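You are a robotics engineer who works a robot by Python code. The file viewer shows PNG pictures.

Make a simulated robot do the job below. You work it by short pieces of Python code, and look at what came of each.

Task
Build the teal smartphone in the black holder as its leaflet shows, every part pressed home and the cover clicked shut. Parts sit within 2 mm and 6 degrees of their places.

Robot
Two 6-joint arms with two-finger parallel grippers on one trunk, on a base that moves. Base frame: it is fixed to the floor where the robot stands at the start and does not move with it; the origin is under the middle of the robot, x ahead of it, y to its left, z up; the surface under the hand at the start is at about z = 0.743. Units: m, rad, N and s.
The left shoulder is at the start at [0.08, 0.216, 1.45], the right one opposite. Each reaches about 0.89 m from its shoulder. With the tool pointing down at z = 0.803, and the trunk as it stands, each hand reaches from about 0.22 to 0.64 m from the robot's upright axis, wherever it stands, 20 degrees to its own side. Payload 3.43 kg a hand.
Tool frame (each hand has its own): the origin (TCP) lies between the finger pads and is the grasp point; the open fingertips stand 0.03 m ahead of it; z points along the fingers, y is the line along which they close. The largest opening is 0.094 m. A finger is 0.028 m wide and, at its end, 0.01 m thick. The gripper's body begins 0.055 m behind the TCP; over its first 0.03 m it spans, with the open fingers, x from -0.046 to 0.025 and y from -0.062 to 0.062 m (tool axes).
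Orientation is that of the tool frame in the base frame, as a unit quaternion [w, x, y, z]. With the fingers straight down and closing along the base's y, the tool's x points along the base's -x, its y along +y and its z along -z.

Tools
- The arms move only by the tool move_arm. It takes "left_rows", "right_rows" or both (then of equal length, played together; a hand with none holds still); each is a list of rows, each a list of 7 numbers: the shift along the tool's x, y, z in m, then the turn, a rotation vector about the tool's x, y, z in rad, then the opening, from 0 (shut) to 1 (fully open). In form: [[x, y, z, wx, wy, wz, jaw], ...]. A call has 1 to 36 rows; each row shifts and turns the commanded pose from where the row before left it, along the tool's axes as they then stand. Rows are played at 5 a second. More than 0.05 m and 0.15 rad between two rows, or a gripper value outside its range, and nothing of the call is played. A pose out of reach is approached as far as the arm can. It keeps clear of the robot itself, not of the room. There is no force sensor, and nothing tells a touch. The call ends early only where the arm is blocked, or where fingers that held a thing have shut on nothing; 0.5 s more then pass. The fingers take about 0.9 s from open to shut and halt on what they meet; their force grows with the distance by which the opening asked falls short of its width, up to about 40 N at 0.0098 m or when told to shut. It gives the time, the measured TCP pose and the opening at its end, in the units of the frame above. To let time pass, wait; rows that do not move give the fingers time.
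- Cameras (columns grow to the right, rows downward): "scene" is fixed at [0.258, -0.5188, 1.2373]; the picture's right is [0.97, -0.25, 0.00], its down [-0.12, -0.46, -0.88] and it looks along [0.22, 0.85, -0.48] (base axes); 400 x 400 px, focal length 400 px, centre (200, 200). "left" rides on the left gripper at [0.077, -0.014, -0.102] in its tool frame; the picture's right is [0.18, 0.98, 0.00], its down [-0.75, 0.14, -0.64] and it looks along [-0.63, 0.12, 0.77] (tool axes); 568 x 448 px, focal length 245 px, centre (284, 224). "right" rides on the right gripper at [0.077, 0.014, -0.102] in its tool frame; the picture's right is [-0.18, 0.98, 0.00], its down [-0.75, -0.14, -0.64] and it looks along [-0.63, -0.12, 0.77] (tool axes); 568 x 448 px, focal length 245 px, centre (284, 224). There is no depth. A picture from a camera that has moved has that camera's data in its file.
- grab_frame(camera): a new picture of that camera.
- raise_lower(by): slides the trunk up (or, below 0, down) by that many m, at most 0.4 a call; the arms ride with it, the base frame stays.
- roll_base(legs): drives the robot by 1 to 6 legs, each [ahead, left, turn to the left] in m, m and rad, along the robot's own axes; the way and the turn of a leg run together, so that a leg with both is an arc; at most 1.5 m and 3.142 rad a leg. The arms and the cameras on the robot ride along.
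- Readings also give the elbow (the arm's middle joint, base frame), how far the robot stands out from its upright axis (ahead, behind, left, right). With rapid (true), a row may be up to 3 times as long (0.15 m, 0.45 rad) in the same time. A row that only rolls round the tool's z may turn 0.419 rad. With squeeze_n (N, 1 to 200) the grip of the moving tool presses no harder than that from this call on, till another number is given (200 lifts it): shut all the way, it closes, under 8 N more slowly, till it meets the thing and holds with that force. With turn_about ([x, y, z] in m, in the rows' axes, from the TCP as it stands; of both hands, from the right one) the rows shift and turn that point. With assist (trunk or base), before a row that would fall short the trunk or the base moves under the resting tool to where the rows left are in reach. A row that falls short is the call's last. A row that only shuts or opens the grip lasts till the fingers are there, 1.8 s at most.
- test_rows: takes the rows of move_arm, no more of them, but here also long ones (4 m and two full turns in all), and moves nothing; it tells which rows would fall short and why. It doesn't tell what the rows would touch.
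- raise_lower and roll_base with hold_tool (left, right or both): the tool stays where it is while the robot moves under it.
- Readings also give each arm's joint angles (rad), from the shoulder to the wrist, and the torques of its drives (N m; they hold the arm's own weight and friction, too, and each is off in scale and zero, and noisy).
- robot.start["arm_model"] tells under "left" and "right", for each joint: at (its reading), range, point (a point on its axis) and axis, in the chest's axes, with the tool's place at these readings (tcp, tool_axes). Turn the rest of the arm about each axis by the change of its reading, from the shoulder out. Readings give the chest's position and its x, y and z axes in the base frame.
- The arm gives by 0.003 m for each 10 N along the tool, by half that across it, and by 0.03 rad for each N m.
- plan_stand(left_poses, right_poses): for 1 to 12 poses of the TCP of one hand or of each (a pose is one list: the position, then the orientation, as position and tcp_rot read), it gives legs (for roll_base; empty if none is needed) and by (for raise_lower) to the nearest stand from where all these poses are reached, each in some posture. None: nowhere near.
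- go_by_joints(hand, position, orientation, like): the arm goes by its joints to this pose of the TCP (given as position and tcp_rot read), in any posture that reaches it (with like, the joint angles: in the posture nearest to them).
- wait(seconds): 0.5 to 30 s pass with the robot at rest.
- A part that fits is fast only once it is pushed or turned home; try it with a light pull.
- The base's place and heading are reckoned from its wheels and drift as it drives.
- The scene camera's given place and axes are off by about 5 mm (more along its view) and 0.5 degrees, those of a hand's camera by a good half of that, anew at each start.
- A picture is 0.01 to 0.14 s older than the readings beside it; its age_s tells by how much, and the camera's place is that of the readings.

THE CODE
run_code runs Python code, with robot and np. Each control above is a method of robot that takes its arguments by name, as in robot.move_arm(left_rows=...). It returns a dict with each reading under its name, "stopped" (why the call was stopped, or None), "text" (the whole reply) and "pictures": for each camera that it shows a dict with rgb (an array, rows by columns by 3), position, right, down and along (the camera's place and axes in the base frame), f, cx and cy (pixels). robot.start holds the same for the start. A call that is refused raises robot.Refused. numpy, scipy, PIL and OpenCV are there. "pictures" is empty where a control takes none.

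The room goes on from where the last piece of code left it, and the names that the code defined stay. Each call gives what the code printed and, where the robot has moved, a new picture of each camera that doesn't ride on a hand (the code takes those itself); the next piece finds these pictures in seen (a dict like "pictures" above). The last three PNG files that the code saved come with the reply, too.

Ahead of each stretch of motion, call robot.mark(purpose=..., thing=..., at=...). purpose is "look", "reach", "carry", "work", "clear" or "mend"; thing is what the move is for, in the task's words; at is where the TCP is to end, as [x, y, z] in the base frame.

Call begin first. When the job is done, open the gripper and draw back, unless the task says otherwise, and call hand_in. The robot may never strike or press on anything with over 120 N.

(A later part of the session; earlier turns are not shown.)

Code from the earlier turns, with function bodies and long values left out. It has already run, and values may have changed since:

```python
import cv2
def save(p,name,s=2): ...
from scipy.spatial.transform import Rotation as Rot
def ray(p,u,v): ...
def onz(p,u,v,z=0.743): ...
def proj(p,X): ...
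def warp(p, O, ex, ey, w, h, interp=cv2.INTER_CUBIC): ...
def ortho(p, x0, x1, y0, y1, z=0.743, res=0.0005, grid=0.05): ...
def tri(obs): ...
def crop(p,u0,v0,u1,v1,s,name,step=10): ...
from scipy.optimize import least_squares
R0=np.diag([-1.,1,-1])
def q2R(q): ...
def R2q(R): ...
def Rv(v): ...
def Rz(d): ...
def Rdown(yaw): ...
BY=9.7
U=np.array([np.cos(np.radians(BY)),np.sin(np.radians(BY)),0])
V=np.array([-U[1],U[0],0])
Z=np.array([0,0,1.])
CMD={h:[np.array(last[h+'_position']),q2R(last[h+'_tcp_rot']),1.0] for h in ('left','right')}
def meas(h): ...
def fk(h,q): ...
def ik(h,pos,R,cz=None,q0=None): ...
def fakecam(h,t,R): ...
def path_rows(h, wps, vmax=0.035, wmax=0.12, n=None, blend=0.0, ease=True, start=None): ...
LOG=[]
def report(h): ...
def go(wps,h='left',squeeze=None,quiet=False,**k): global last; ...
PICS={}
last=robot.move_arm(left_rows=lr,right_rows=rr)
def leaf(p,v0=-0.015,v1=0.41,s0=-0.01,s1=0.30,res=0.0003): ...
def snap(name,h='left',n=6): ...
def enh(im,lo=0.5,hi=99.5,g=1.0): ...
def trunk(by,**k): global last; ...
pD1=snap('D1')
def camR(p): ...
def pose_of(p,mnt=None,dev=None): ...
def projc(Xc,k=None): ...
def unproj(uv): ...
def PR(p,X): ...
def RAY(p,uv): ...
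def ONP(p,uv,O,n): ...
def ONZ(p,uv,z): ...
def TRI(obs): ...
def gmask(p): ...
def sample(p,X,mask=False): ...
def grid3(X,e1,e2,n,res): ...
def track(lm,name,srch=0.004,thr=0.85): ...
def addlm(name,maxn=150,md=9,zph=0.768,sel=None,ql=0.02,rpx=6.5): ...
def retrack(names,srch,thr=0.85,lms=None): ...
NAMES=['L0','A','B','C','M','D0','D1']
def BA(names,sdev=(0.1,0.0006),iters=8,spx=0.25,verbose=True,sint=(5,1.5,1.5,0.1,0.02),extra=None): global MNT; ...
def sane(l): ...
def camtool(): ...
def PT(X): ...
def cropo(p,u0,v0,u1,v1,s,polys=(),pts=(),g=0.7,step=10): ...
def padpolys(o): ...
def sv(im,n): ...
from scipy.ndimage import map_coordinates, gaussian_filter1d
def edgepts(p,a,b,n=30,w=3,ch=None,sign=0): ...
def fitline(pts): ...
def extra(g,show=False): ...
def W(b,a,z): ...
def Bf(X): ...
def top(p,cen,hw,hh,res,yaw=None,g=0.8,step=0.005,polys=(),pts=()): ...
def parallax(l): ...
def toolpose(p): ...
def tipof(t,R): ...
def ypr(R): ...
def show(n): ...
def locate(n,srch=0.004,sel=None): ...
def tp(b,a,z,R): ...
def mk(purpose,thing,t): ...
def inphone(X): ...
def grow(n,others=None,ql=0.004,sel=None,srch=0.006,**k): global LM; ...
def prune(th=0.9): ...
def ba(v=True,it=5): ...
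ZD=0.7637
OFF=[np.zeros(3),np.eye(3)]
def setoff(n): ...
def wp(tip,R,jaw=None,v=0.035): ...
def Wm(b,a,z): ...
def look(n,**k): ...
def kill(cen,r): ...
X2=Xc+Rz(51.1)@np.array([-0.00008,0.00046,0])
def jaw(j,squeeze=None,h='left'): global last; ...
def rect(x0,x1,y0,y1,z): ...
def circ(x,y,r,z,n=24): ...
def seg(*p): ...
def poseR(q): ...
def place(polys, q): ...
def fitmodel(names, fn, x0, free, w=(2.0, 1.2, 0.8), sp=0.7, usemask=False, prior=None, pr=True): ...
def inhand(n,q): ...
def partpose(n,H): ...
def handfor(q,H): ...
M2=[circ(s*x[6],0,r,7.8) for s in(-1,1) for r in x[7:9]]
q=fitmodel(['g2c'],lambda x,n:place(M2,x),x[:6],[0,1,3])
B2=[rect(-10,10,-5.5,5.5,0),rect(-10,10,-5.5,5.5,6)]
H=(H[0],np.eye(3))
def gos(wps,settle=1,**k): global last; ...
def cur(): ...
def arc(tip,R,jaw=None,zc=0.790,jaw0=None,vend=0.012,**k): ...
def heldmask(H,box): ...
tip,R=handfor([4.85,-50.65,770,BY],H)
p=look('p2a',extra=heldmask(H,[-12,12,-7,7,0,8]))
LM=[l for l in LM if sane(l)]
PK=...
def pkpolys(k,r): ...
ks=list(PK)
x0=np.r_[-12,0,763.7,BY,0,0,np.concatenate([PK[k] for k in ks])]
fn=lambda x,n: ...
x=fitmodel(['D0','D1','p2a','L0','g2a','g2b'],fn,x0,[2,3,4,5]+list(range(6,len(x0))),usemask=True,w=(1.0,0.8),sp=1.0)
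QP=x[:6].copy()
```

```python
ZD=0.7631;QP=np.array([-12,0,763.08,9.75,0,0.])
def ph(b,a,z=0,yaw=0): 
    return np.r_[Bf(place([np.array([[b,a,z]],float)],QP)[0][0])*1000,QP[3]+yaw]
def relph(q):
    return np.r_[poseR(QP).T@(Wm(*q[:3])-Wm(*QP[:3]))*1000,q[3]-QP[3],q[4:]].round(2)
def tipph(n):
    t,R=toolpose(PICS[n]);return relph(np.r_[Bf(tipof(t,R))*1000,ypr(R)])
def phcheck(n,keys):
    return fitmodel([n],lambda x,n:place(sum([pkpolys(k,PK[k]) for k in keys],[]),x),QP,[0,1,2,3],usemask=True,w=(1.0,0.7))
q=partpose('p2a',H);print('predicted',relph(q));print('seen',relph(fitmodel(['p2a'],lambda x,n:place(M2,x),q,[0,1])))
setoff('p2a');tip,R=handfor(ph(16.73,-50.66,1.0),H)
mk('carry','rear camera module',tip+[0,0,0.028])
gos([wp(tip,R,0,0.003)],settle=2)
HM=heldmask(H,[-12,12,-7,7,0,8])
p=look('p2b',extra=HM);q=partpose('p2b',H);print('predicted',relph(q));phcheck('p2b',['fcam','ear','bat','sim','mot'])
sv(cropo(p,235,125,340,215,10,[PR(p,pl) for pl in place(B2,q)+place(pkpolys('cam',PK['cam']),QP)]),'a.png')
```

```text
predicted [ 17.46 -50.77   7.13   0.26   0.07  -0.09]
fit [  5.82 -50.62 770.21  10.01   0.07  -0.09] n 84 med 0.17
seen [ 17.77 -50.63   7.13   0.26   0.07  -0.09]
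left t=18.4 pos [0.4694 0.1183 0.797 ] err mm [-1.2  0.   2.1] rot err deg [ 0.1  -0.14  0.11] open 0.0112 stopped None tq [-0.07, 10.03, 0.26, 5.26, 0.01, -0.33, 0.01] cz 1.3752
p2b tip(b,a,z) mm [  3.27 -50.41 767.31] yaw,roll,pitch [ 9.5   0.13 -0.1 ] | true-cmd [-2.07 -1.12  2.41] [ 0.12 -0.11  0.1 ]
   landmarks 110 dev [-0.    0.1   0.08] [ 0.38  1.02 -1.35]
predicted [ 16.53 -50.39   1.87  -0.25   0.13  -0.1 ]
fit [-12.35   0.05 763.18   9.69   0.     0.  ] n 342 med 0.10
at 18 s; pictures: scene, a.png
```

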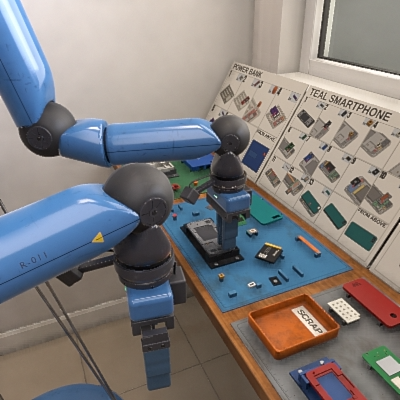

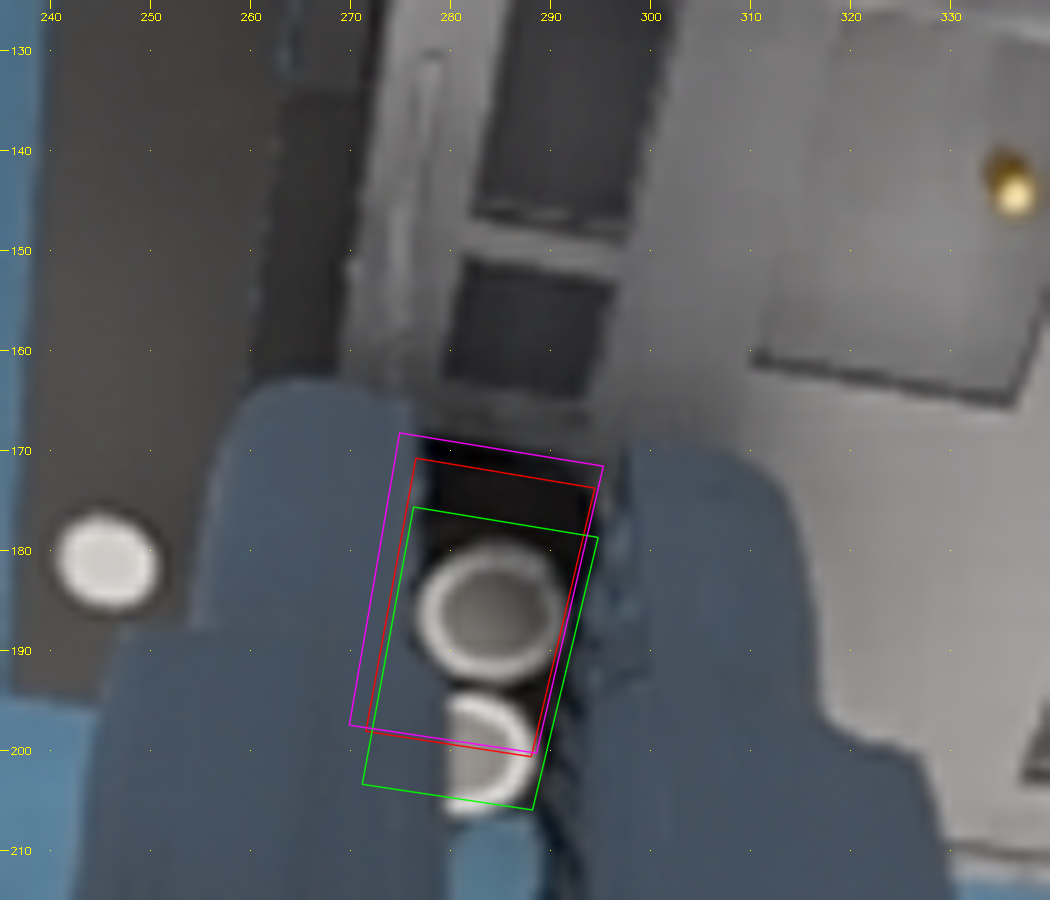

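```python
def nudge(db=0,da=0,dz=0,dyaw=0,jaw=None,v=0.003,settle=2,**k):
    t,R=cur();gos([wp(t+(U*db+V*da+Z*dz)/1000,Rz(dyaw)@R,jaw,v)],settle=settle,**k)
mk('carry','rear camera module',CMD['left'][0]+OFF[0]-[0,0,0.0035])
nudge(-0.35,-0.3,-4.2,v=0.002)
p=look('p2c',extra=HM);q=partpose('p2c',H);print('predicted',relph(q),'tip',tipph('p2c'));phcheck('p2c',['fcam','ear','bat','sim','mot'])
print('seen',relph(fitmodel(['p2c'],lambda x,n:place(M2,x),q,[0,1])))
sv(cropo(p,235,125,340,215,10,[PR(p,pl) for pl in place(B2,q)+place(pkpolys('cam',PK['cam']),QP)]),'a.png')
```

```text
left t=19.7 pos [0.4686 0.117  0.7963] err mm [-1.7 -0.9  5.6] rot err deg [ 0.34 -0.24  0.11] open 0.0112 stopped None tq [-1.33, 8.45, 0.21, 3.75, 0.52, 0.24, 0.0] cz 1.3741
p2c tip(b,a,z) mm [  3.25 -50.85 766.69] yaw,roll,pitch [ 9.53  0.4  -0.26] | true-cmd [-1.75 -1.26  5.98] [ 0.41 -0.22  0.13]
   landmarks 109 dev [-0.13 -0.04  0.1 ] [ 0.29 -0.84 -0.17]
predicted [ 16.52 -50.82   1.25  -0.22   0.4   -0.26] tip [ 15.2  -50.87   3.61  -0.22   0.4   -0.26]
fit [-12.37  -0.37 763.15   9.68   0.     0.  ] n 344 med 0.10
fit [  4.88 -50.66 764.33   9.53   0.4   -0.26] n 84 med 0.16
seen [ 16.83 -50.68   1.25  -0.22   0.4   -0.26]
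at 20 s; pictures: scene, a.png
```

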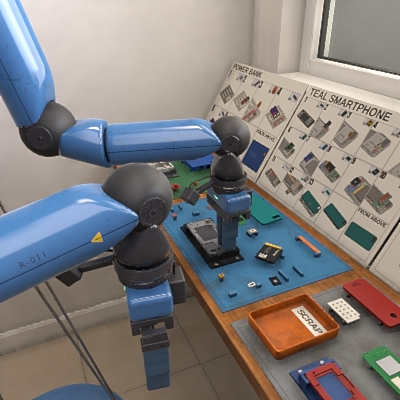

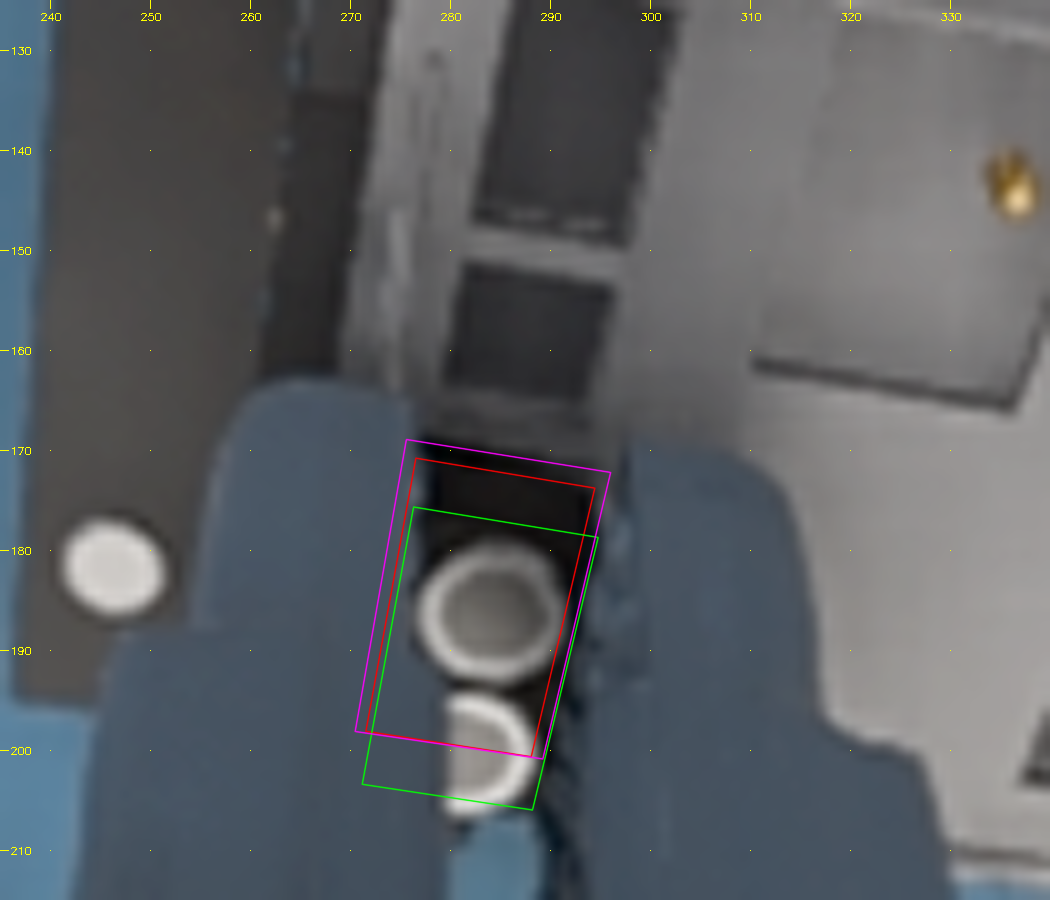

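```python
def nearphone(X):
    b,a,z=Bf(X);return abs(b+0.009)<0.033 and abs(a-0.004)<0.069 and z>0.755
for l in LM:
    if nearphone(l['X']):
        l['dead']=True
        for n in('p2b','p2c'): l['obs'].pop(n,None)
for n in('p2b','p2c'): locate(n);show(n);phcheck(n,['fcam','ear','bat','sim','mot'])
phcheck('p2a',['fcam','ear','bat','sim','mot'])
mk('mend','rear camera module',np.array(last['left_position'])+[0,0,0.001])
nudge(-0.15,0,5.4,v=0.003)
p=look('p2d',extra=HM);QP=phcheck('p2d',['fcam','ear','bat','sim','mot']);q=partpose('p2d',H);print('predicted',relph(q),'tip',tipph('p2d'))
print('seen',relph(fitmodel(['p2d'],lambda x,n:place(M2,x),q,[0,1])))
sv(cropo(p,235,125,340,215,10,[PR(p,pl) for pl in place(B2,q)+place(pkpolys('cam',PK['cam']),QP)]),'a.png')
```

```text
p2b tip(b,a,z) mm [  3.16 -50.29 767.32] yaw,roll,pitch [ 9.49  0.08 -0.18] | true-cmd [-2.18 -1.    2.41] [ 0.09 -0.2   0.09]
fit [-12.43   0.18 763.1    9.69   0.     0.  ] n 342 med 0.10
p2c tip(b,a,z) mm [  3.21 -50.91 766.61] yaw,roll,pitch [ 9.55  0.41 -0.28] | true-cmd [-1.79 -1.32  5.91] [ 0.43 -0.24  0.14]
fit [-12.43  -0.45 763.1    9.68   0.     0.  ] n 344 med 0.09
fit [-12.05  -0.07 763.17   9.72   0.     0.  ] n 371 med 0.10
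left t=20.6 pos [0.4669 0.1168 0.7978] err mm [-3.3 -1.1  1.7] rot err deg [ 0.09 -0.03  0.11] open 0.0112 stopped None tq [0.37, 12.28, 0.27, 5.78, -0.02, 0.0, -0.01] cz 1.374
p2d tip(b,a,z) mm [  1.82 -50.48 767.46] yaw,roll,pitch [ 9.5   0.09 -0.03] | true-cmd [-3.03 -0.89  1.36] [ 0.07 -0.05  0.09]
   landmarks 91 dev [-0.1   0.09  0.  ] [-1.31  0.11 -0.71]
fit [-12.43  -0.42 763.1    9.72   0.     0.  ] n 332 med 0.10
predicted [ 15.53 -50.03   1.99  -0.21   0.09  -0.03] tip [ 14.23 -50.07   4.35  -0.21   0.09  -0.03]
fit [  3.46 -50.3  765.1    9.5    0.09  -0.03] n 84 med 0.19
seen [ 15.87 -49.89   1.99  -0.21   0.09  -0.03]
at 21 s; pictures: scene, a.png
```

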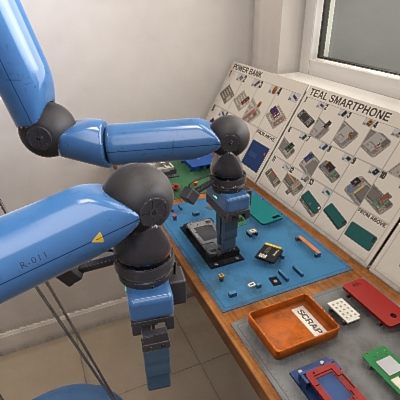

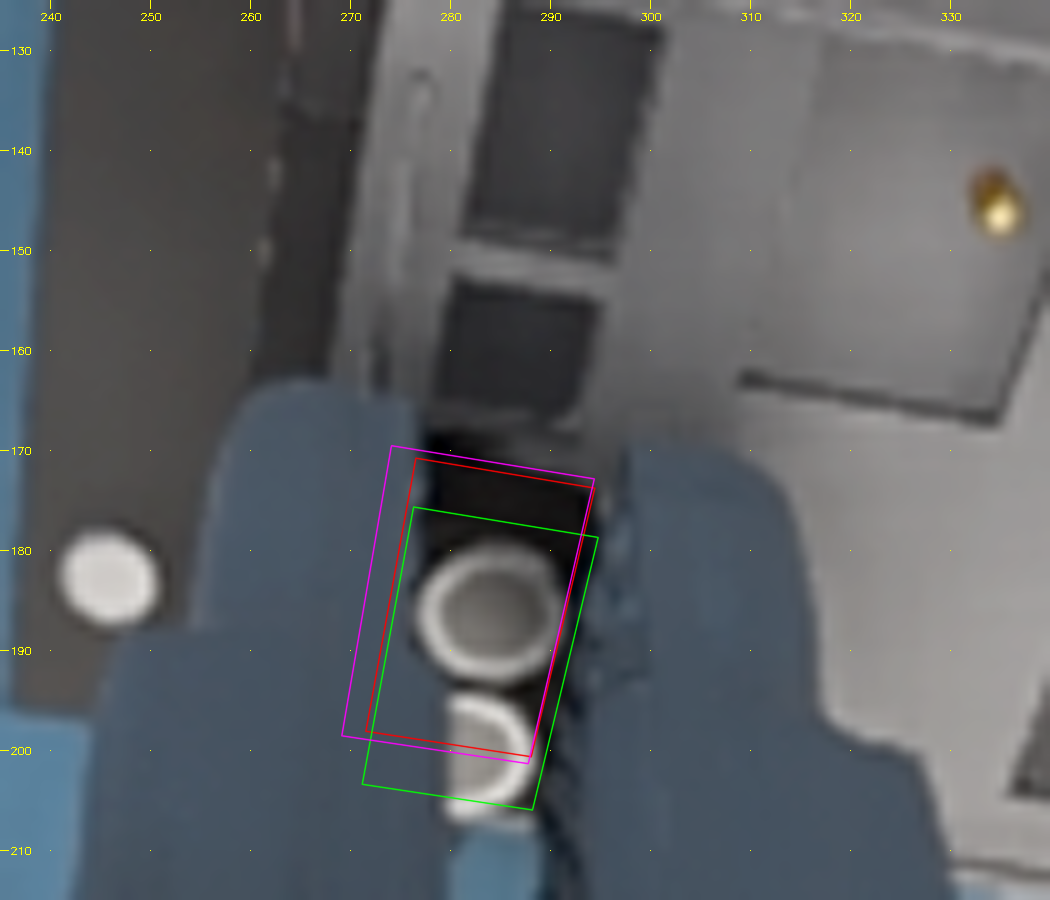

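```python
x=fitmodel(['M','g2a','g2b'],lambda x,n:place(M2,x),[146.8,-35.6,742.1,51.6,0,0],[0,1,2,3])
H=(inhand('g2c',fitmodel(['g2c'],lambda x,n:place(M2,x),x,[0,1]))[0],np.eye(3));print(H[0]*1000)
mk('carry','rear camera module',np.array(last['left_position']))
nudge(0.9,-0.7,0.0)
KEYS=['fcam','ear','bat','sim','mot']
p=look('p2e',extra=HM);QP=phcheck('p2e',KEYS);q=partpose('p2e',H);print('predicted',relph(q),'tip',tipph('p2e'))
print('seen',relph(fitmodel(['p2e'],lambda x,n:place(M2,x),q,[0,1])))
```

```text
fit [146.9  -35.63 742.08  51.83   0.     0.  ] n 292 med 0.10
fit [147.15 -35.37 742.08  51.83   0.     0.  ] n 80 med 0.18
[ 1.3954  0.1574 -2.5114]
left t=21.3 pos [0.4687 0.117  0.7982] err mm [-2.5 -0.4  2.1] rot err deg [ 0.09 -0.03  0.11] open 0.0112 stopped None tq [0.34, 11.55, 0.31, 6.07, -0.02, 0.03, -0.02] cz 1.3741
p2e tip(b,a,z) mm [  3.69 -51.73 768.04] yaw,roll,pitch [ 9.51  0.08 -0.07] | true-cmd [-2.06 -1.43  1.93] [ 0.07 -0.09  0.1 ]
   landmarks 91 dev [0.04 0.02 0.05] [ 0.17  0.1  -0.27]
fit [-12.42  -0.43 763.1    9.7    0.     0.  ] n 358 med 0.10
predicted [ 17.51 -51.14   2.42  -0.19   0.08  -0.07] tip [ 16.11 -51.3    4.93  -0.19   0.08  -0.07]
fit [  5.42 -51.52 765.53   9.51   0.08  -0.07] n 84 med 0.15
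seen [ 17.84 -51.09   2.42  -0.19   0.08  -0.07]
at 21 s; pictures: scene
```

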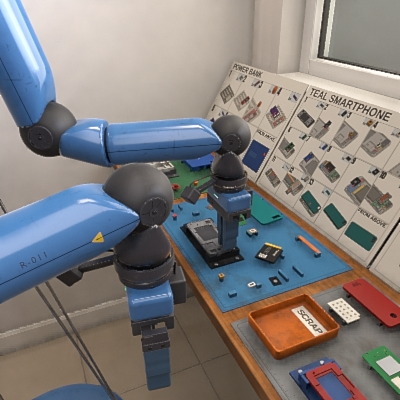

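```python
nudge(-0.85,0.4,-0.4)
p=look('p2f',extra=HM);QP=phcheck('p2f',KEYS);q=partpose('p2f',H);print('predicted',relph(q),'tip',tipph('p2f'))
print('seen',relph(fitmodel(['p2f'],lambda x,n:place(M2[:1],x),q,[0,1])))
for l in LOG[-6:]: print(l[2]['left_joint angles'],l[2]['chest position'])
```

```text
left t=22.0 pos [0.4691 0.1158 0.7982] err mm [-1.2 -1.8  2.5] rot err deg [ 0.09 -0.03  0.11] open 0.0112 stopped None tq [0.11, 12.06, 0.25, 5.74, -0.02, -0.04, -0.02] cz 1.3741
p2f tip(b,a,z) mm [  2.94 -51.21 767.72] yaw,roll,pitch [ 9.52  0.08 -0.08] | true-cmd [-1.96 -1.31  2.02] [ 0.06 -0.1   0.11]
   landmarks 87 dev [ 0.   -0.02  0.04] [ 0.52 -0.62 -0.4 ]
fit [-12.45  -0.45 763.13   9.71   0.     0.  ] n 339 med 0.10
predicted [ 16.78 -50.6    2.08  -0.19   0.08  -0.08] tip [ 15.38 -50.76   4.59  -0.19   0.08  -0.08]
fit [  4.58 -50.94 765.21   9.52   0.08  -0.08] n 26 med 0.15
seen [ 17.02 -50.49   2.08  -0.19   0.08  -0.08]
[-0.248, 0.124, 0.0, 1.527, -0.002, -1.649, 0.422] [0.0005, -0.0002, 1.3752]
[-0.25, 0.122, 0.0, 1.515, -0.003, -1.634, 0.414] [0.0005, -0.0002, 1.3752]
[-0.253, 0.126, 0.0, 1.506, -0.009, -1.63, 0.421] [-0.0014, -0.0002, 1.3741]
[-0.25, 0.12, 0.0, 1.517, -0.002, -1.637, 0.415] [-0.001, 0.0006, 1.374]
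[-0.251, 0.126, 0.0, 1.511, -0.002, -1.635, 0.417] [-0.0008, 0.0006, 1.3741]
[-0.251, 0.124, 0.0, 1.513, -0.002, -1.635, 0.417] [-0.0008, 0.0006, 1.3741]
at 22 s; pictures: scene
```

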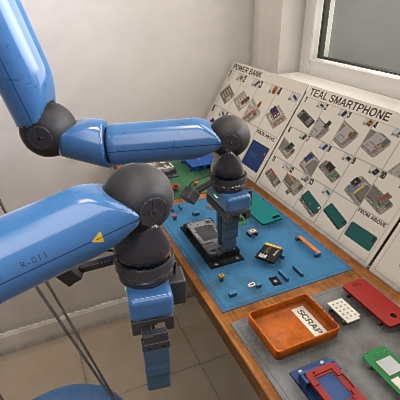

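```python
mk('carry','rear camera module',np.array(last['left_position']))
jaw(0.165)
p=look('p2g',extra=HM);QP=phcheck('p2g',KEYS)
q=ph(16.73,-50.66,-3.6)
print('seen',relph(fitmodel(['p2g'],lambda x,n:place(M2,x),np.r_[q,0,0],[1,2],w=(3,2,1))))
sv(cropo(p,235,125,340,215,10,[PR(p,pl) for pl in place(M2,q)+place(pkpolys('cam',PK['cam']),QP)]),'a.png')
```

```text
left t=22.8 pos [0.4693 0.1157 0.7979] err mm [-1.  -1.9  2.2] rot err deg [ 0.09 -0.03  0.11] open 0.0159 stopped None tq [0.17, 11.83, 0.25, 5.97, -0.01, -0.01, -0.03] cz 1.3741
p2g tip(b,a,z) mm [  3.14 -51.29 767.47] yaw,roll,pitch [ 9.52  0.08 -0.07] | true-cmd [-1.75 -1.4   1.76] [ 0.07 -0.09  0.11]
   landmarks 87 dev [ 0.   -0.01  0.04] [ 0.56 -0.67 -0.45]
fit [-12.43  -0.42 763.1    9.7    0.     0.  ] n 344 med 0.10
fit [  4.29 -51.11 760.8    9.7    0.     0.  ] n 98 med 0.14
seen [ 16.73 -50.69  -2.3    0.     0.     0.  ]
at 23 s; pictures: scene, a.png
```

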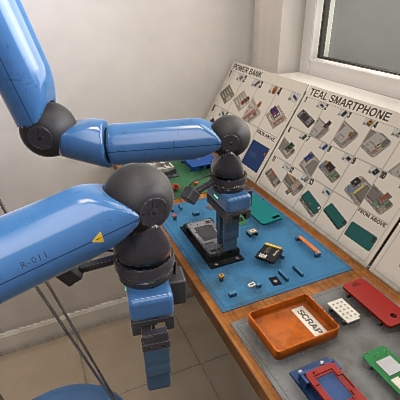

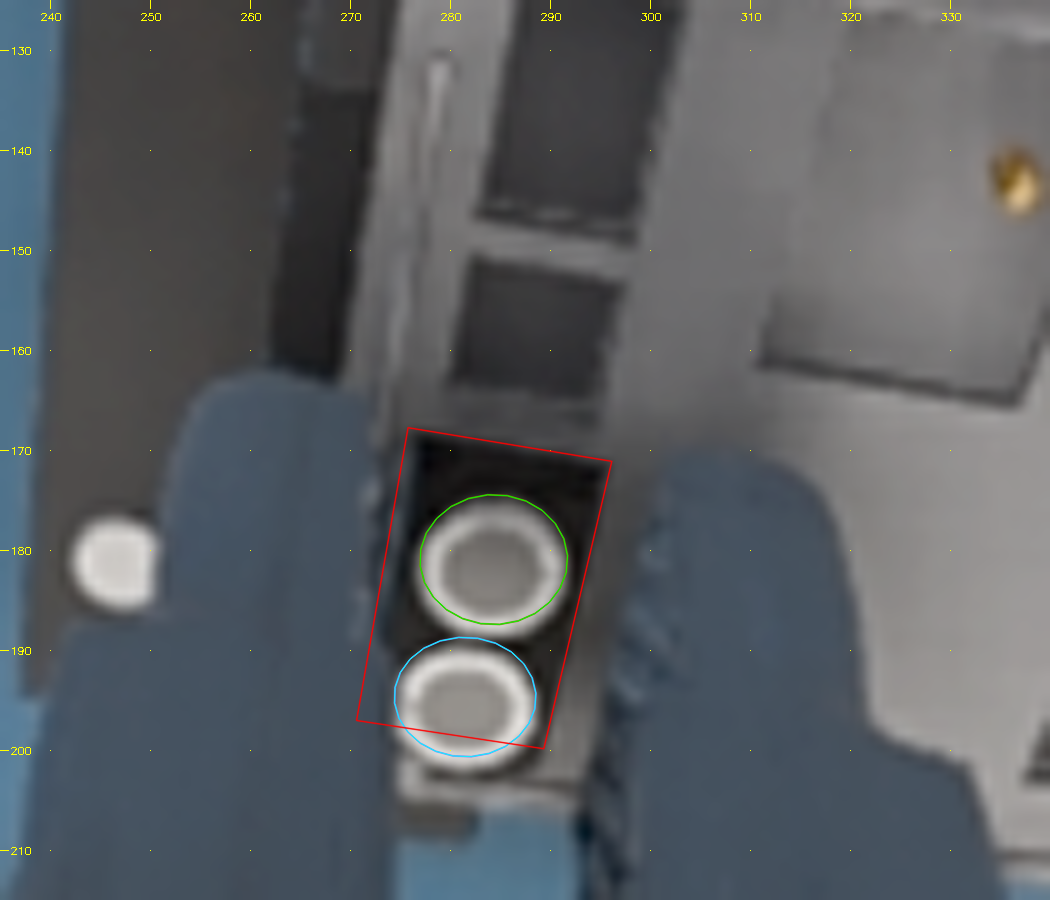

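```python
OFF[0]=(U*-1.95+V*-1.35+Z*1.8)/1000
def phw(b,a,z): return place([np.array([[b,a,z]],float)],QP)[0][0]
RP=Rdown(9.7)
mk('work','rear camera module',phw(15.5,-51.5,34))
gos([wp(phw(15.5,-51,8.5),RP,0.165,0.004),wp(phw(15.5,-51.5,9),RP,0.0,0.0003),wp(phw(15.5,-51.5,3.5),RP,0.0,0.003)],ease=False,squeeze=10)
p=look('p2h',extra=HM);print('tip',tipph('p2h'))
nudge(0,0,-7,v=0.002)
p=look('p2i',extra=HM);QP=phcheck('p2i',KEYS);print('tip',tipph('p2i'),last['chest position'])
sv(np.hstack([cropo(PICS[n],240,135,335,215,7) for n in('p2h','p2i')]),'a.png')
```

```text
left t=24.9 pos [0.4674 0.1159 0.7997] err mm [-3.1 -1.1  4.9] rot err deg [ 0.1  -0.14  0.16] open 0.0 stopped None tq [-0.98, 10.14, 0.19, 4.15, 0.03, 0.29, 0.07] cz 1.3744
p2h tip(b,a,z) mm [  1.59 -52.46 768.8 ] yaw,roll,pitch [ 9.51  0.07 -0.09] | true-cmd [-3.42 -1.88  4.  ] [ 0.06 -0.12  0.15]
   landmarks 93 dev [-0.1  -0.01  0.11] [ 0.56 -0.55  1.55]
tip [ 14.03 -52.03   5.7   -0.19   0.07  -0.09]
left t=26.4 pos [0.4675 0.1161 0.7996] err mm [-3.  -0.9 11.8] rot err deg [ 0.11 -0.26  0.16] open 0.0 stopped None tq [1.0, 6.41, 0.26, 1.62, -0.24, 0.8, -0.01] cz 1.3741
p2i tip(b,a,z) mm [  1.78 -52.32 768.69] yaw,roll,pitch [ 9.51  0.   -0.22] | true-cmd [-3.23 -1.74 10.89] [ 0.02 -0.25  0.15]
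   landmarks 90 dev [-0.09 -0.05  0.12] [ 0.51 -0.59  1.49]
fit [-12.41  -0.43 763.01   9.7    0.     0.  ] n 378 med 0.10
tip [ 14.19 -51.89   5.68  -0.19   0.    -0.22] [-0.0038, -0.0012, 1.3741]
at 26 s; pictures: scene, a.png
```

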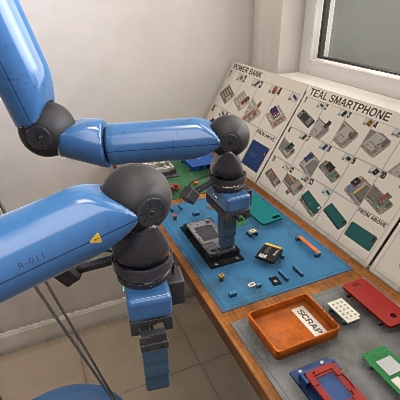

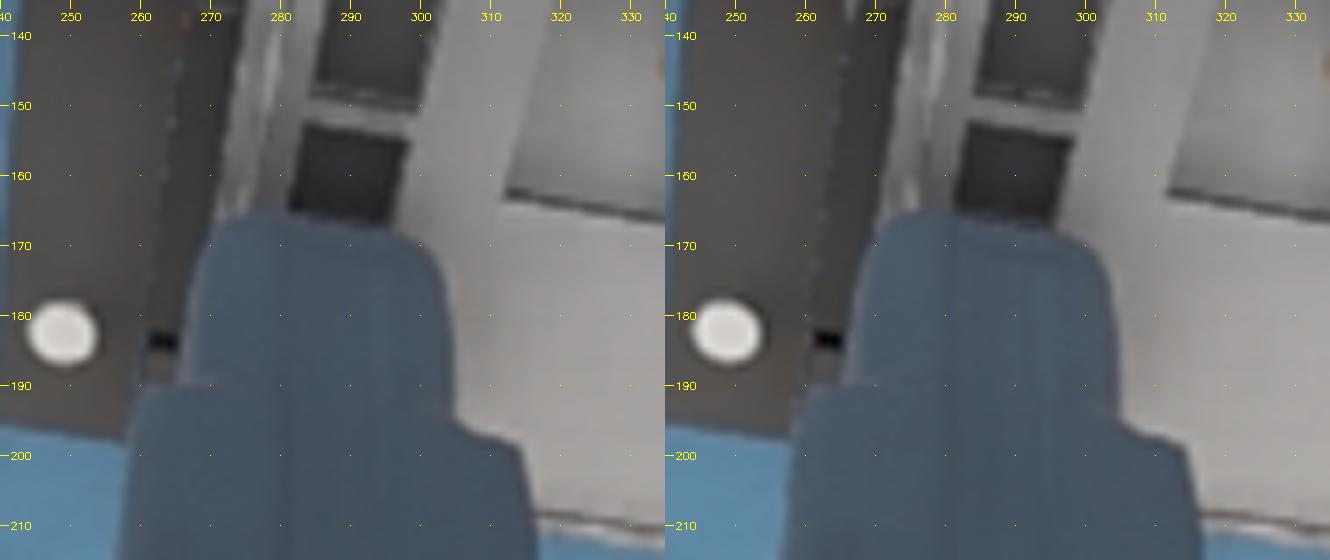

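```python
JI=[0,1,3,4,5,6]
def jac(q):
    t,R,_=fk('left',q);J=[]
    for i in JI:
        qq=np.array(q,float);qq[i]+=1e-5;t2,R2_,_=fk('left',qq)
        J.append(np.r_[(tipof(t2,R2_)-tipof(t,R)),Rot.from_matrix(R2_@R.T).as_rotvec()]/1e-5)
    return np.array(J)
def gravfeat(q):
    def hs(q):
        t,R,P_=fk('left',q);return np.array([P_[3][2],P_[4][2],P_[5][2],t[2],R[2,0]*0.05])
    h=hs(q);G=[]
    for i in JI:
        qq=np.array(q,float);qq[i]+=1e-5;G.append((hs(qq)-h)/1e-5)
    return np.array(G)
FREE=[PICS[n]['read'] for n in ['L0','A','B','C','M','D0','D1','g2a','g2b','g2c','p2a','p2d','p2e','p2f','p2g']]
def fitgrav():
    global GW
    A=np.vstack([np.hstack([gravfeat(r['left_joint angles']),np.eye(6)]) for r in FREE]);y=np.concatenate([np.array(r['left_joint torques'])[JI] for r in FREE])
    w=np.tile(1/np.array([.3,.4,.2,.04,.06,.04]),len(FREE));GW=np.linalg.lstsq(A*w[:,None],y*w,rcond=1e-4)[0];print((A@GW-y).reshape(-1,6).std(0))
fitgrav()
def force(r=None):
    r=r or last;q=r['left_joint angles'];d=np.array(r['left_joint torques'])[JI]-np.hstack([gravfeat(q),np.eye(6)])@GW
    w=1/np.array([.3,.4,.2,.04,.06,.04]);J=jac(q)
    A=np.vstack([J*w[:,None],np.diag([0,0,0,1/.15,1/.15,1/.1])]);F=-np.linalg.lstsq(A,np.r_[d*w,np.zeros(6)],rcond=None)[0]
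    return np.array([F[:3]@U,F[:3]@V,F[2]]).round(1)
for n in ['p2a','p2b','p2c','p2f','p2h','p2i']: print(n,force(PICS[n]['read']))
_rep=report
def report(h):
    t,R=meas(h)
    print(h,'t=%.1f'%last['t'],'pos',t,'err mm',np.round((t-CMD[h][0])*1000,1),'open',last[h+'_opening'],'stopped',last['stopped'],'F(b,a,z)',force(),'chest',last['chest position'])
```

```text
[0.2438 0.3234 0.1662 0.0368 0.05   0.0335]
p2a [ 0.4  0.1 -0.4]
p2b [ 1.8 -0.3  1.2]
p2c [0.8 2.9 8.1]
p2f [-0.   0.1  0.2]
p2h [-0.6  1.9  6.4]
p2i [-3.1 -0.1 16.6]
at 26 s; pictures: none, as the robot has not moved
```

```python
OFF[0]=(U*-1.95+V*-1.35+Z*1.8)/1000
mk('work','rear camera module (light pull)',phw(1.5,-50.66,32))
gos([wp(phw(15.5,-51.5,8.5),RP,0.0,0.006),wp(phw(1.5,-50.66,8.5),RP,0.18,0.005),wp(phw(1.5,-50.66,2.2),RP,0.18,0.003)],ease=False,blend=0.4)
p=look('p2j',extra=HM);QP=phcheck('p2j',['ear','bat','sim','mot']);print('tip',tipph('p2j'))
sv(cropo(p,240,135,335,235,8),'a.png')
```

```text
left t=28.1 pos [0.4535 0.116  0.7971] err mm [-3.1  0.6  3.7] open 0.0174 stopped None F(b,a,z) [-0.  -0.6 -0.1] chest [0.0006, -0.0005, 1.3734]
p2j tip(b,a,z) mm [-11.86 -50.81 766.24] yaw,roll,pitch [9.52 0.06 0.05] | true-cmd [-2.9  -1.07  2.83] [0.03 0.02 0.16]
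   landmarks 81 dev [-0.09  0.01  0.05] [ 0.05 -0.23  0.2 ]
fit [-12.18  -0.25 763.2    9.81   0.     0.  ] n 223 med 0.10
tip [  0.22 -50.56   3.05  -0.3    0.06   0.05]
at 28 s; pictures: scene, a.png
```

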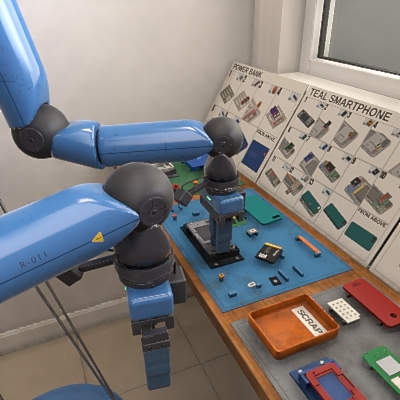

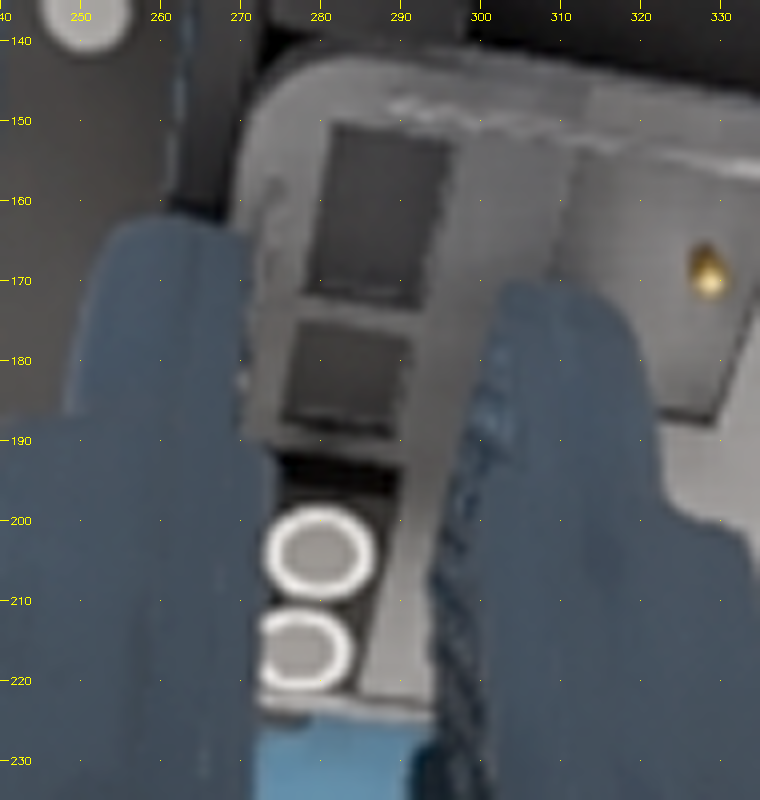

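```python
jaw(0,1)
p=look('p2k',extra=HM);print('tip',tipph('p2k'))
sv(cropo(p,240,135,335,235,8),'a.png')
```

```text
left t=28.9 pos [0.4535 0.1162 0.7968] err mm [-3.1  0.8  3.4] open 0.0115 stopped None F(b,a,z) [-0.1  0.2  0.5] chest [0.0004, -0.0004, 1.3734]
p2k tip(b,a,z) mm [-11.89 -50.31 765.14] yaw,roll,pitch [9.53 0.07 0.12] | true-cmd [-2.93 -0.57  1.73] [0.02 0.09 0.17]
   landmarks 80 dev [-0.08  0.06  0.06] [-0.01  0.15 -0.51]
tip [  0.19 -50.07   1.95  -0.29   0.07   0.12]
at 29 s; pictures: scene, a.png
```

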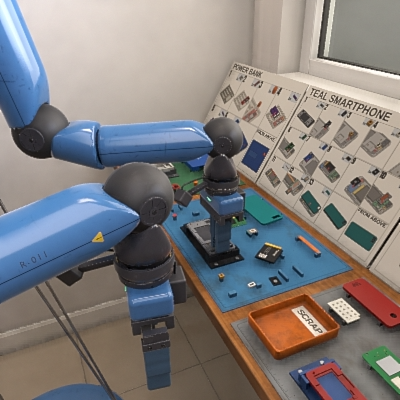

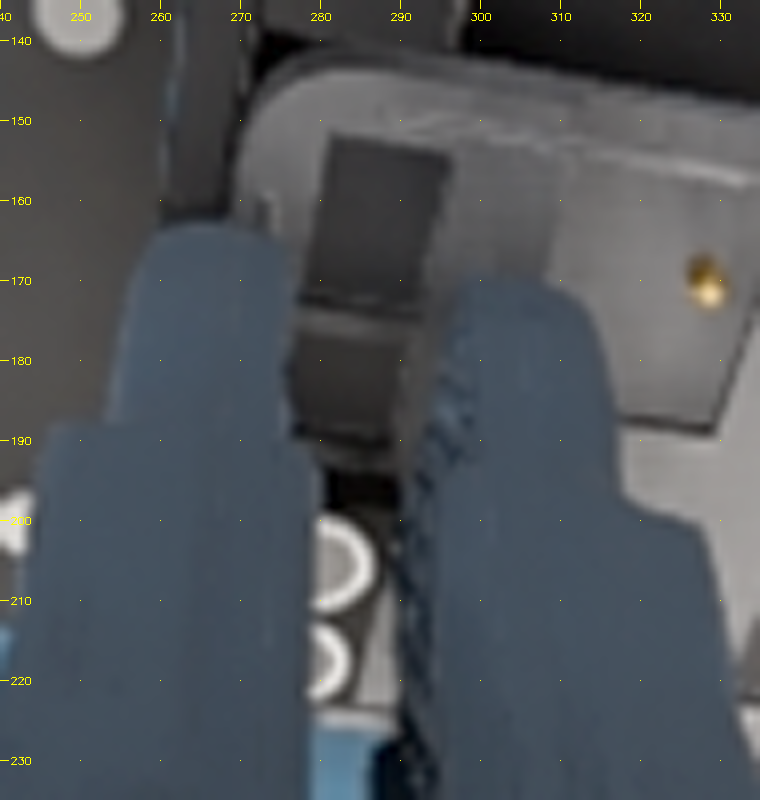

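```python
nudge(0,0,2.0,v=0.001,settle=1)
p=look('p2l',extra=HM);print('tip',tipph('p2l'))
def phfull(n,keys): return fitmodel([n],lambda x,n:place(sum([pkpolys(k,PK[k]) for k in keys],[]),x),QP,range(6),usemask=True,w=(2.5,1.5,0.8))
phfull('p2k',['bat','mot','out']);phfull('p2l',['bat','mot','out'])
sv(np.hstack([cropo(PICS[n],245,125,335,235,8,[PR(PICS[n],pl) for pl in place(pkpolys('ear',PK['ear']),QP)+place(M2,ph(16.73,-50.66,-2.1))]) for n in('p2k','p2l')]),'a.png')
```

```text
left t=30.2 pos [0.4542 0.1141 0.7983] err mm [-2.4 -1.3  2.9] open 0.0118 stopped None F(b,a,z) [-0.7 -0.1  0.4] chest [0.0005, -0.0004, 1.3734]
p2l tip(b,a,z) mm [-11.81 -51.12 767.87] yaw,roll,pitch [9.52 0.07 0.09] | true-cmd [-2.85 -1.38  2.46] [0.03 0.06 0.16]
   landmarks 82 dev [-0.01  0.08  0.04] [-0.06 -1.14  0.37]
tip [  0.27 -50.88   4.68  -0.29   0.07   0.09]
fit [-11.76   0.27 762.85  10.18   0.11  -0.15] n 422 med 0.09
fit [-11.77  -0.36 762.98   9.94   0.06  -0.12] n 421 med 0.08
at 30 s; pictures: scene, a.png
```

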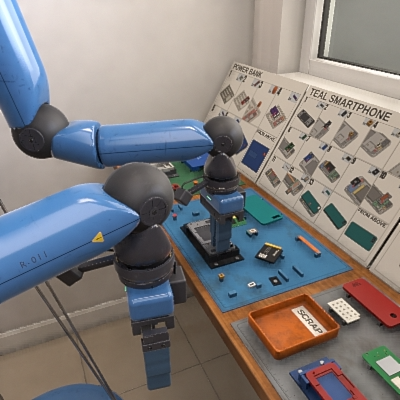

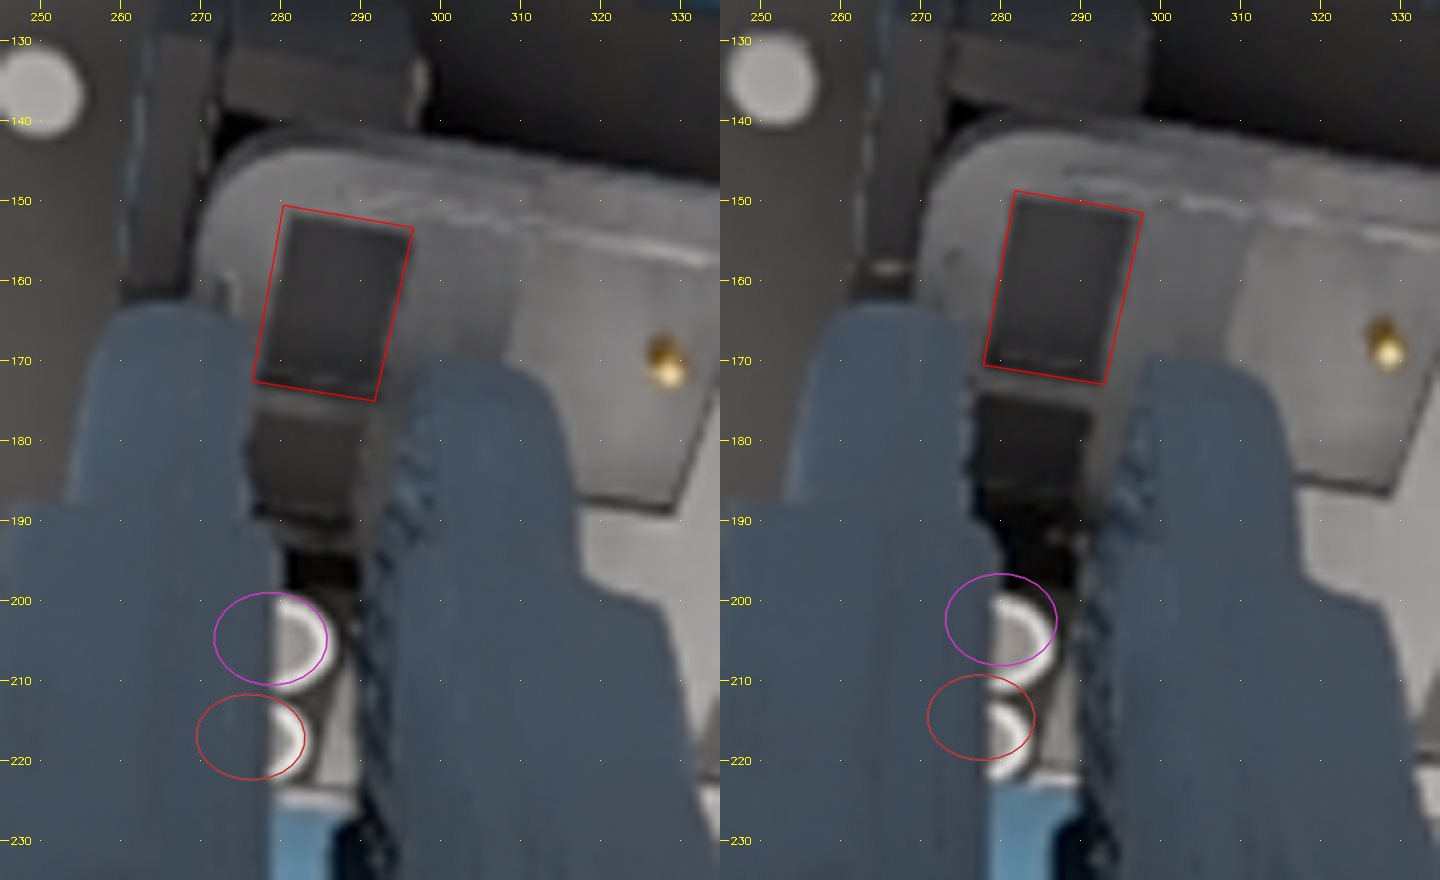

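```python
mk('mend','rear camera module',np.array(last['left_position'])+[0,0,0.005])
nudge(0,0,5.0,v=0.002,squeeze=30)
p=look('p2m',extra=HM);QP=phcheck('p2m',['bat','mot','out','sim']);print('tip',tipph('p2m'))
QPk=phcheck('p2k',['bat','mot','out','sim'])
def arcp(x,y,r,z,a0,a1,n=12): a=np.radians(np.linspace(a0,a1,n+1));return np.stack([x+r*np.cos(a),y+r*np.sin(a),np.full(n+1,z)],1)
M2h=[arcp(5.04,0,4.51,7.8,40,140),arcp(-5.04,0,4.51,7.8,15,170)]
qj=fitmodel(['p2j'],lambda x,n:place(M2,x),np.r_[ph(16.73,-50.66,-2.1),0,0],[0,1]);print(qj[:2]-[-12.18,-0.25])
qk=fitmodel(['p2k'],lambda x,n:place(M2h,x),qj,[0,1]);print(qk[:2]-QPk[:2])
H=(inhand('p2k',qk)[0],np.eye(3));print(H[0]*1000)
q=partpose('p2m',H);print('predicted',relph(q));print('seen',relph(fitmodel(['p2m'],lambda x,n:place(M2h,x),q,[0,1])))
sv(cropo(p,240,135,335,235,9,[PR(p,pl) for pl in place(M2h+B2,q)+place(pkpolys('ear',PK['ear'])+pkpolys('cam',PK['cam']),QP)]),'a.png')
```

```text
left t=31.5 pos [0.455  0.1137 0.8026] err mm [-1.6 -1.7  2.2] open 0.0105 stopped None F(b,a,z) [-0.2  0.1  0.2] chest [0.0005, -0.0004, 1.3734]
p2m tip(b,a,z) mm [-11.32 -51.27 771.59] yaw,roll,pitch [9.52 0.08 0.1 ] | true-cmd [-2.36 -1.53  1.18] [0.04 0.08 0.16]
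   landmarks 87 dev [-0.03  0.08  0.06] [-0.21 -0.01 -0.08]
fit [-11.83  -0.39 763.09   9.89   0.     0.  ] n 459 med 0.10
tip [  0.34 -50.88   8.5   -0.38   0.08   0.1 ]
fit [-11.87   0.19 763.07  10.14   0.     0.  ] n 438 med 0.10
fit [  4.87 -50.69 760.99   9.89   0.     0.  ] n 88 med 0.17
[ 17.0533 -50.4424]
fit [  5.15 -50.44 760.99   9.89   0.     0.  ] n 26 med 0.10
[ 17.0164 -50.627 ]
[17.0504 -0.0816 -4.1182]
predicted [ 17.39 -51.07   4.36  -0.38   0.08   0.1 ]
fit [  5.69 -51.41 767.45   9.52   0.08   0.1 ] n 26 med 0.05
seen [ 17.35 -51.08   4.36  -0.38   0.08   0.1 ]
at 32 s; pictures: scene, a.png
```

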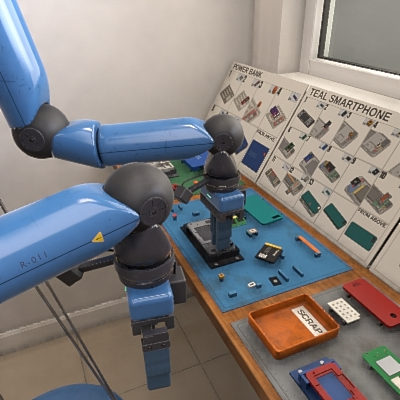

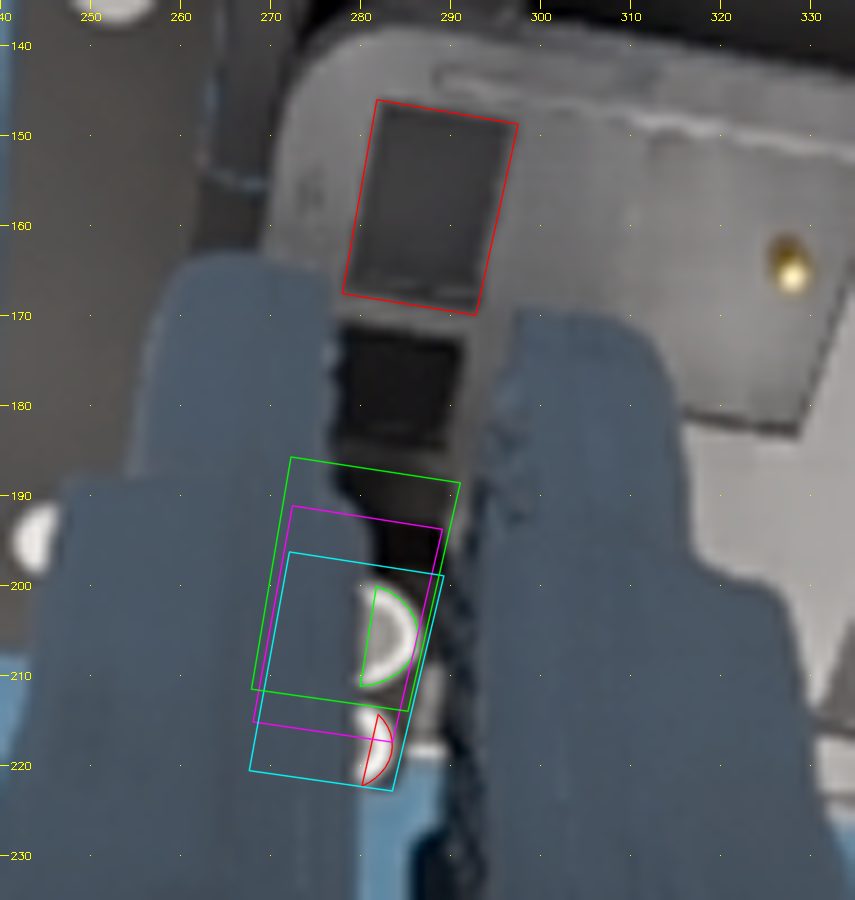

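```python
mk('work','rear camera module',np.array(last['left_position'])-[0,0,0.0065])
t,R=cur();d=(U*-0.5+V*0.4)/1000
gos([wp(t+d-Z*0.002,R,0,0.002),wp(t+d-Z*0.0058,R,0,0.0012)],ease=False,settle=2)
p=look('p2n',extra=HM);QP=phcheck('p2n',['bat','mot','out','sim']);print('tip',tipph('p2n'))
q=partpose('p2n',H);print('predicted',relph(q));print('seen',relph(fitmodel(['p2n'],lambda x,n:place(M2h,x),q,[0,1])))
```

```text
left t=33.2 pos [0.4547 0.1143 0.7971] err mm [-1.3 -1.5  2.5] open 0.0105 stopped None F(b,a,z) [-0.6  0.2  0.3] chest [0.0005, -0.0004, 1.3734]
p2n tip(b,a,z) mm [-12.07 -50.89 766.61] yaw,roll,pitch [9.51 0.08 0.1 ] | true-cmd [-2.61 -1.55  1.99] [0.04 0.07 0.16]
   landmarks 81 dev [-0.08  0.05 -0.02] [ 0.27 -0.67  0.62]
fit [-11.84  -0.42 763.13   9.91   0.     0.  ] n 447 med 0.10
tip [ -0.41 -50.47   3.48  -0.4    0.08   0.1 ]
predicted [ 16.63 -50.66  -0.67  -0.4    0.08   0.1 ]
fit [  4.93 -51.03 762.46   9.51   0.08   0.1 ] n 26 med 0.05
seen [ 16.59 -50.67  -0.67  -0.4    0.08   0.1 ]
at 33 s; pictures: scene
```

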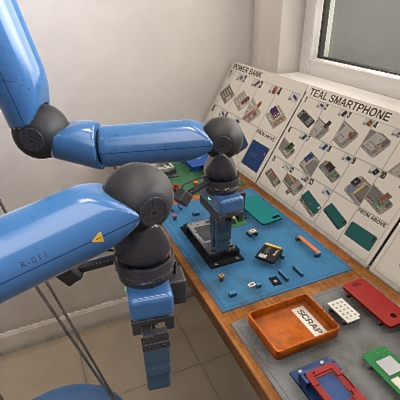

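```python
KEYS=['bat','mot','out','sim']
def chk(n,M=None,free=[0,1]):
    global QP
    p=look(n,extra=HM);QP=phcheck(n,KEYS);q=partpose(n,H);print('   tip',tipph(n),'predicted',relph(q))
    if M is not None: print('   seen',relph(fitmodel([n],lambda x,n:place(M,x),q,free,pr=False)))
    return p
nudge(0,0,-3.2,v=0.0012);chk('p2o',M2h)
nudge(0,0,-11,v=0.002,settle=4);chk('p2p',M2h);
```

```text
left t=34.4 pos [0.453  0.1135 0.7949] err mm [-3.  -2.3  3.5] open 0.0105 stopped None F(b,a,z) [-0.1  0.4  4.3] chest [-0.0002, 0.0003, 1.3744]
p2o tip(b,a,z) mm [-11.94 -50.93 764.96] yaw,roll,pitch [ 9.51  0.03 -0.  ] | true-cmd [-2.48 -1.59  3.55] [ 0.01 -0.03  0.15]
   landmarks 78 dev [ 0.05  0.01 -0.04] [ 0.45 -0.81 -1.44]
fit [-11.79  -0.44 763.12   9.89   0.     0.  ] n 441 med 0.10
   tip [ -0.32 -50.5    1.85  -0.38   0.03  -0.  ] predicted [ 16.73 -50.69  -2.27  -0.38   0.03  -0.  ]
   seen [ 16.7  -50.69  -2.27  -0.38   0.03  -0.  ]
left t=36.7 pos [0.4532 0.1132 0.7944] err mm [-2.8 -2.6 14. ] open 0.0105 stopped None F(b,a,z) [-3.4  3.7 25.4] chest [-0.0033, -0.0012, 1.3745]
p2p tip(b,a,z) mm [-11.61 -51.21 764.46] yaw,roll,pitch [ 9.58  0.01 -0.38] | true-cmd [-2.15 -1.87 14.05] [ 0.05 -0.41  0.22]
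   landmarks 80 dev [-0.18  0.09  0.08] [ 0.1  -1.43 -0.75]
fit [-11.64  -0.57 763.19   9.78   0.     0.  ] n 443 med 0.10
   tip [ -0.04 -50.64   1.27  -0.2    0.01  -0.38] predicted [ 17.03 -50.78  -2.73  -0.2    0.01  -0.38]
   seen [ 17.   -50.78  -2.73  -0.2    0.01  -0.38]
at 37 s; pictures: scene
```

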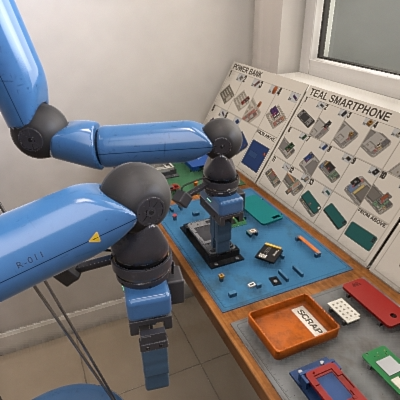

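```python
mk('work','rear camera module (light pull)',np.array(last['left_position'])+[0,0,0.0015])
nudge(0,0,11,v=0.004,squeeze=2);chk('p2q',M2h);phfull('p2q',KEYS)
nudge(0,0,2.8,v=0.001);chk('p2r',M2h);phfull('p2r',KEYS)
sv(np.hstack([cropo(PICS[n],245,125,335,235,8) for n in('p2q','p2r')]),'a.png')
```

```text
left t=38.0 pos [0.4534 0.1134 0.795 ] err mm [-2.6 -2.4  3.6] open 0.0116 stopped None F(b,a,z) [-0.4  0.4  3.2] chest [0.0003, 0.0004, 1.3733]
p2q tip(b,a,z) mm [-11.62 -51.05 765.01] yaw,roll,pitch [9.53 0.22 0.14] | true-cmd [-2.16 -1.7   3.6 ] [0.17 0.14 0.17]
   landmarks 78 dev [-0.03  0.02  0.02] [-0.21  0.52 -0.36]
fit [-11.55  -0.47 763.13   9.79   0.     0.  ] n 441 med 0.10
   tip [ -0.15 -50.58   1.87  -0.26   0.22   0.14] predicted [ 16.89 -50.72  -2.28  -0.26   0.22   0.14]
   seen [ 16.91 -50.7   -2.28  -0.26   0.22   0.14]
fit [-11.43  -0.35 762.88   9.83   0.12  -0.11] n 445 med 0.06
left t=39.3 pos [0.4535 0.1146 0.7966] err mm [-2.5 -1.2  2.4] open 0.0117 stopped None F(b,a,z) [-0.2  0.  -0. ] chest [0.0006, 0.0005, 1.3734]
p2r tip(b,a,z) mm [-12.29 -50.72 766.07] yaw,roll,pitch [9.53 0.23 0.16] | true-cmd [-2.83 -1.38  1.86] [0.17 0.16 0.17]
   landmarks 81 dev [-0.03  0.06  0.05] [-0.68 -0.47  0.43]
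fit [-12.08  -0.18 763.14   9.64   0.     0.  ] n 439 med 0.08
   tip [ -0.16 -50.53   2.94  -0.11   0.23   0.16] predicted [ 16.88 -50.63  -1.23  -0.11   0.23   0.16]
   seen [ 16.89 -50.62  -1.23  -0.11   0.23   0.16]
fit [-12.    -0.1  762.96   9.67   0.07  -0.1 ] n 441 med 0.10
at 39 s; pictures: scene, a.png
```

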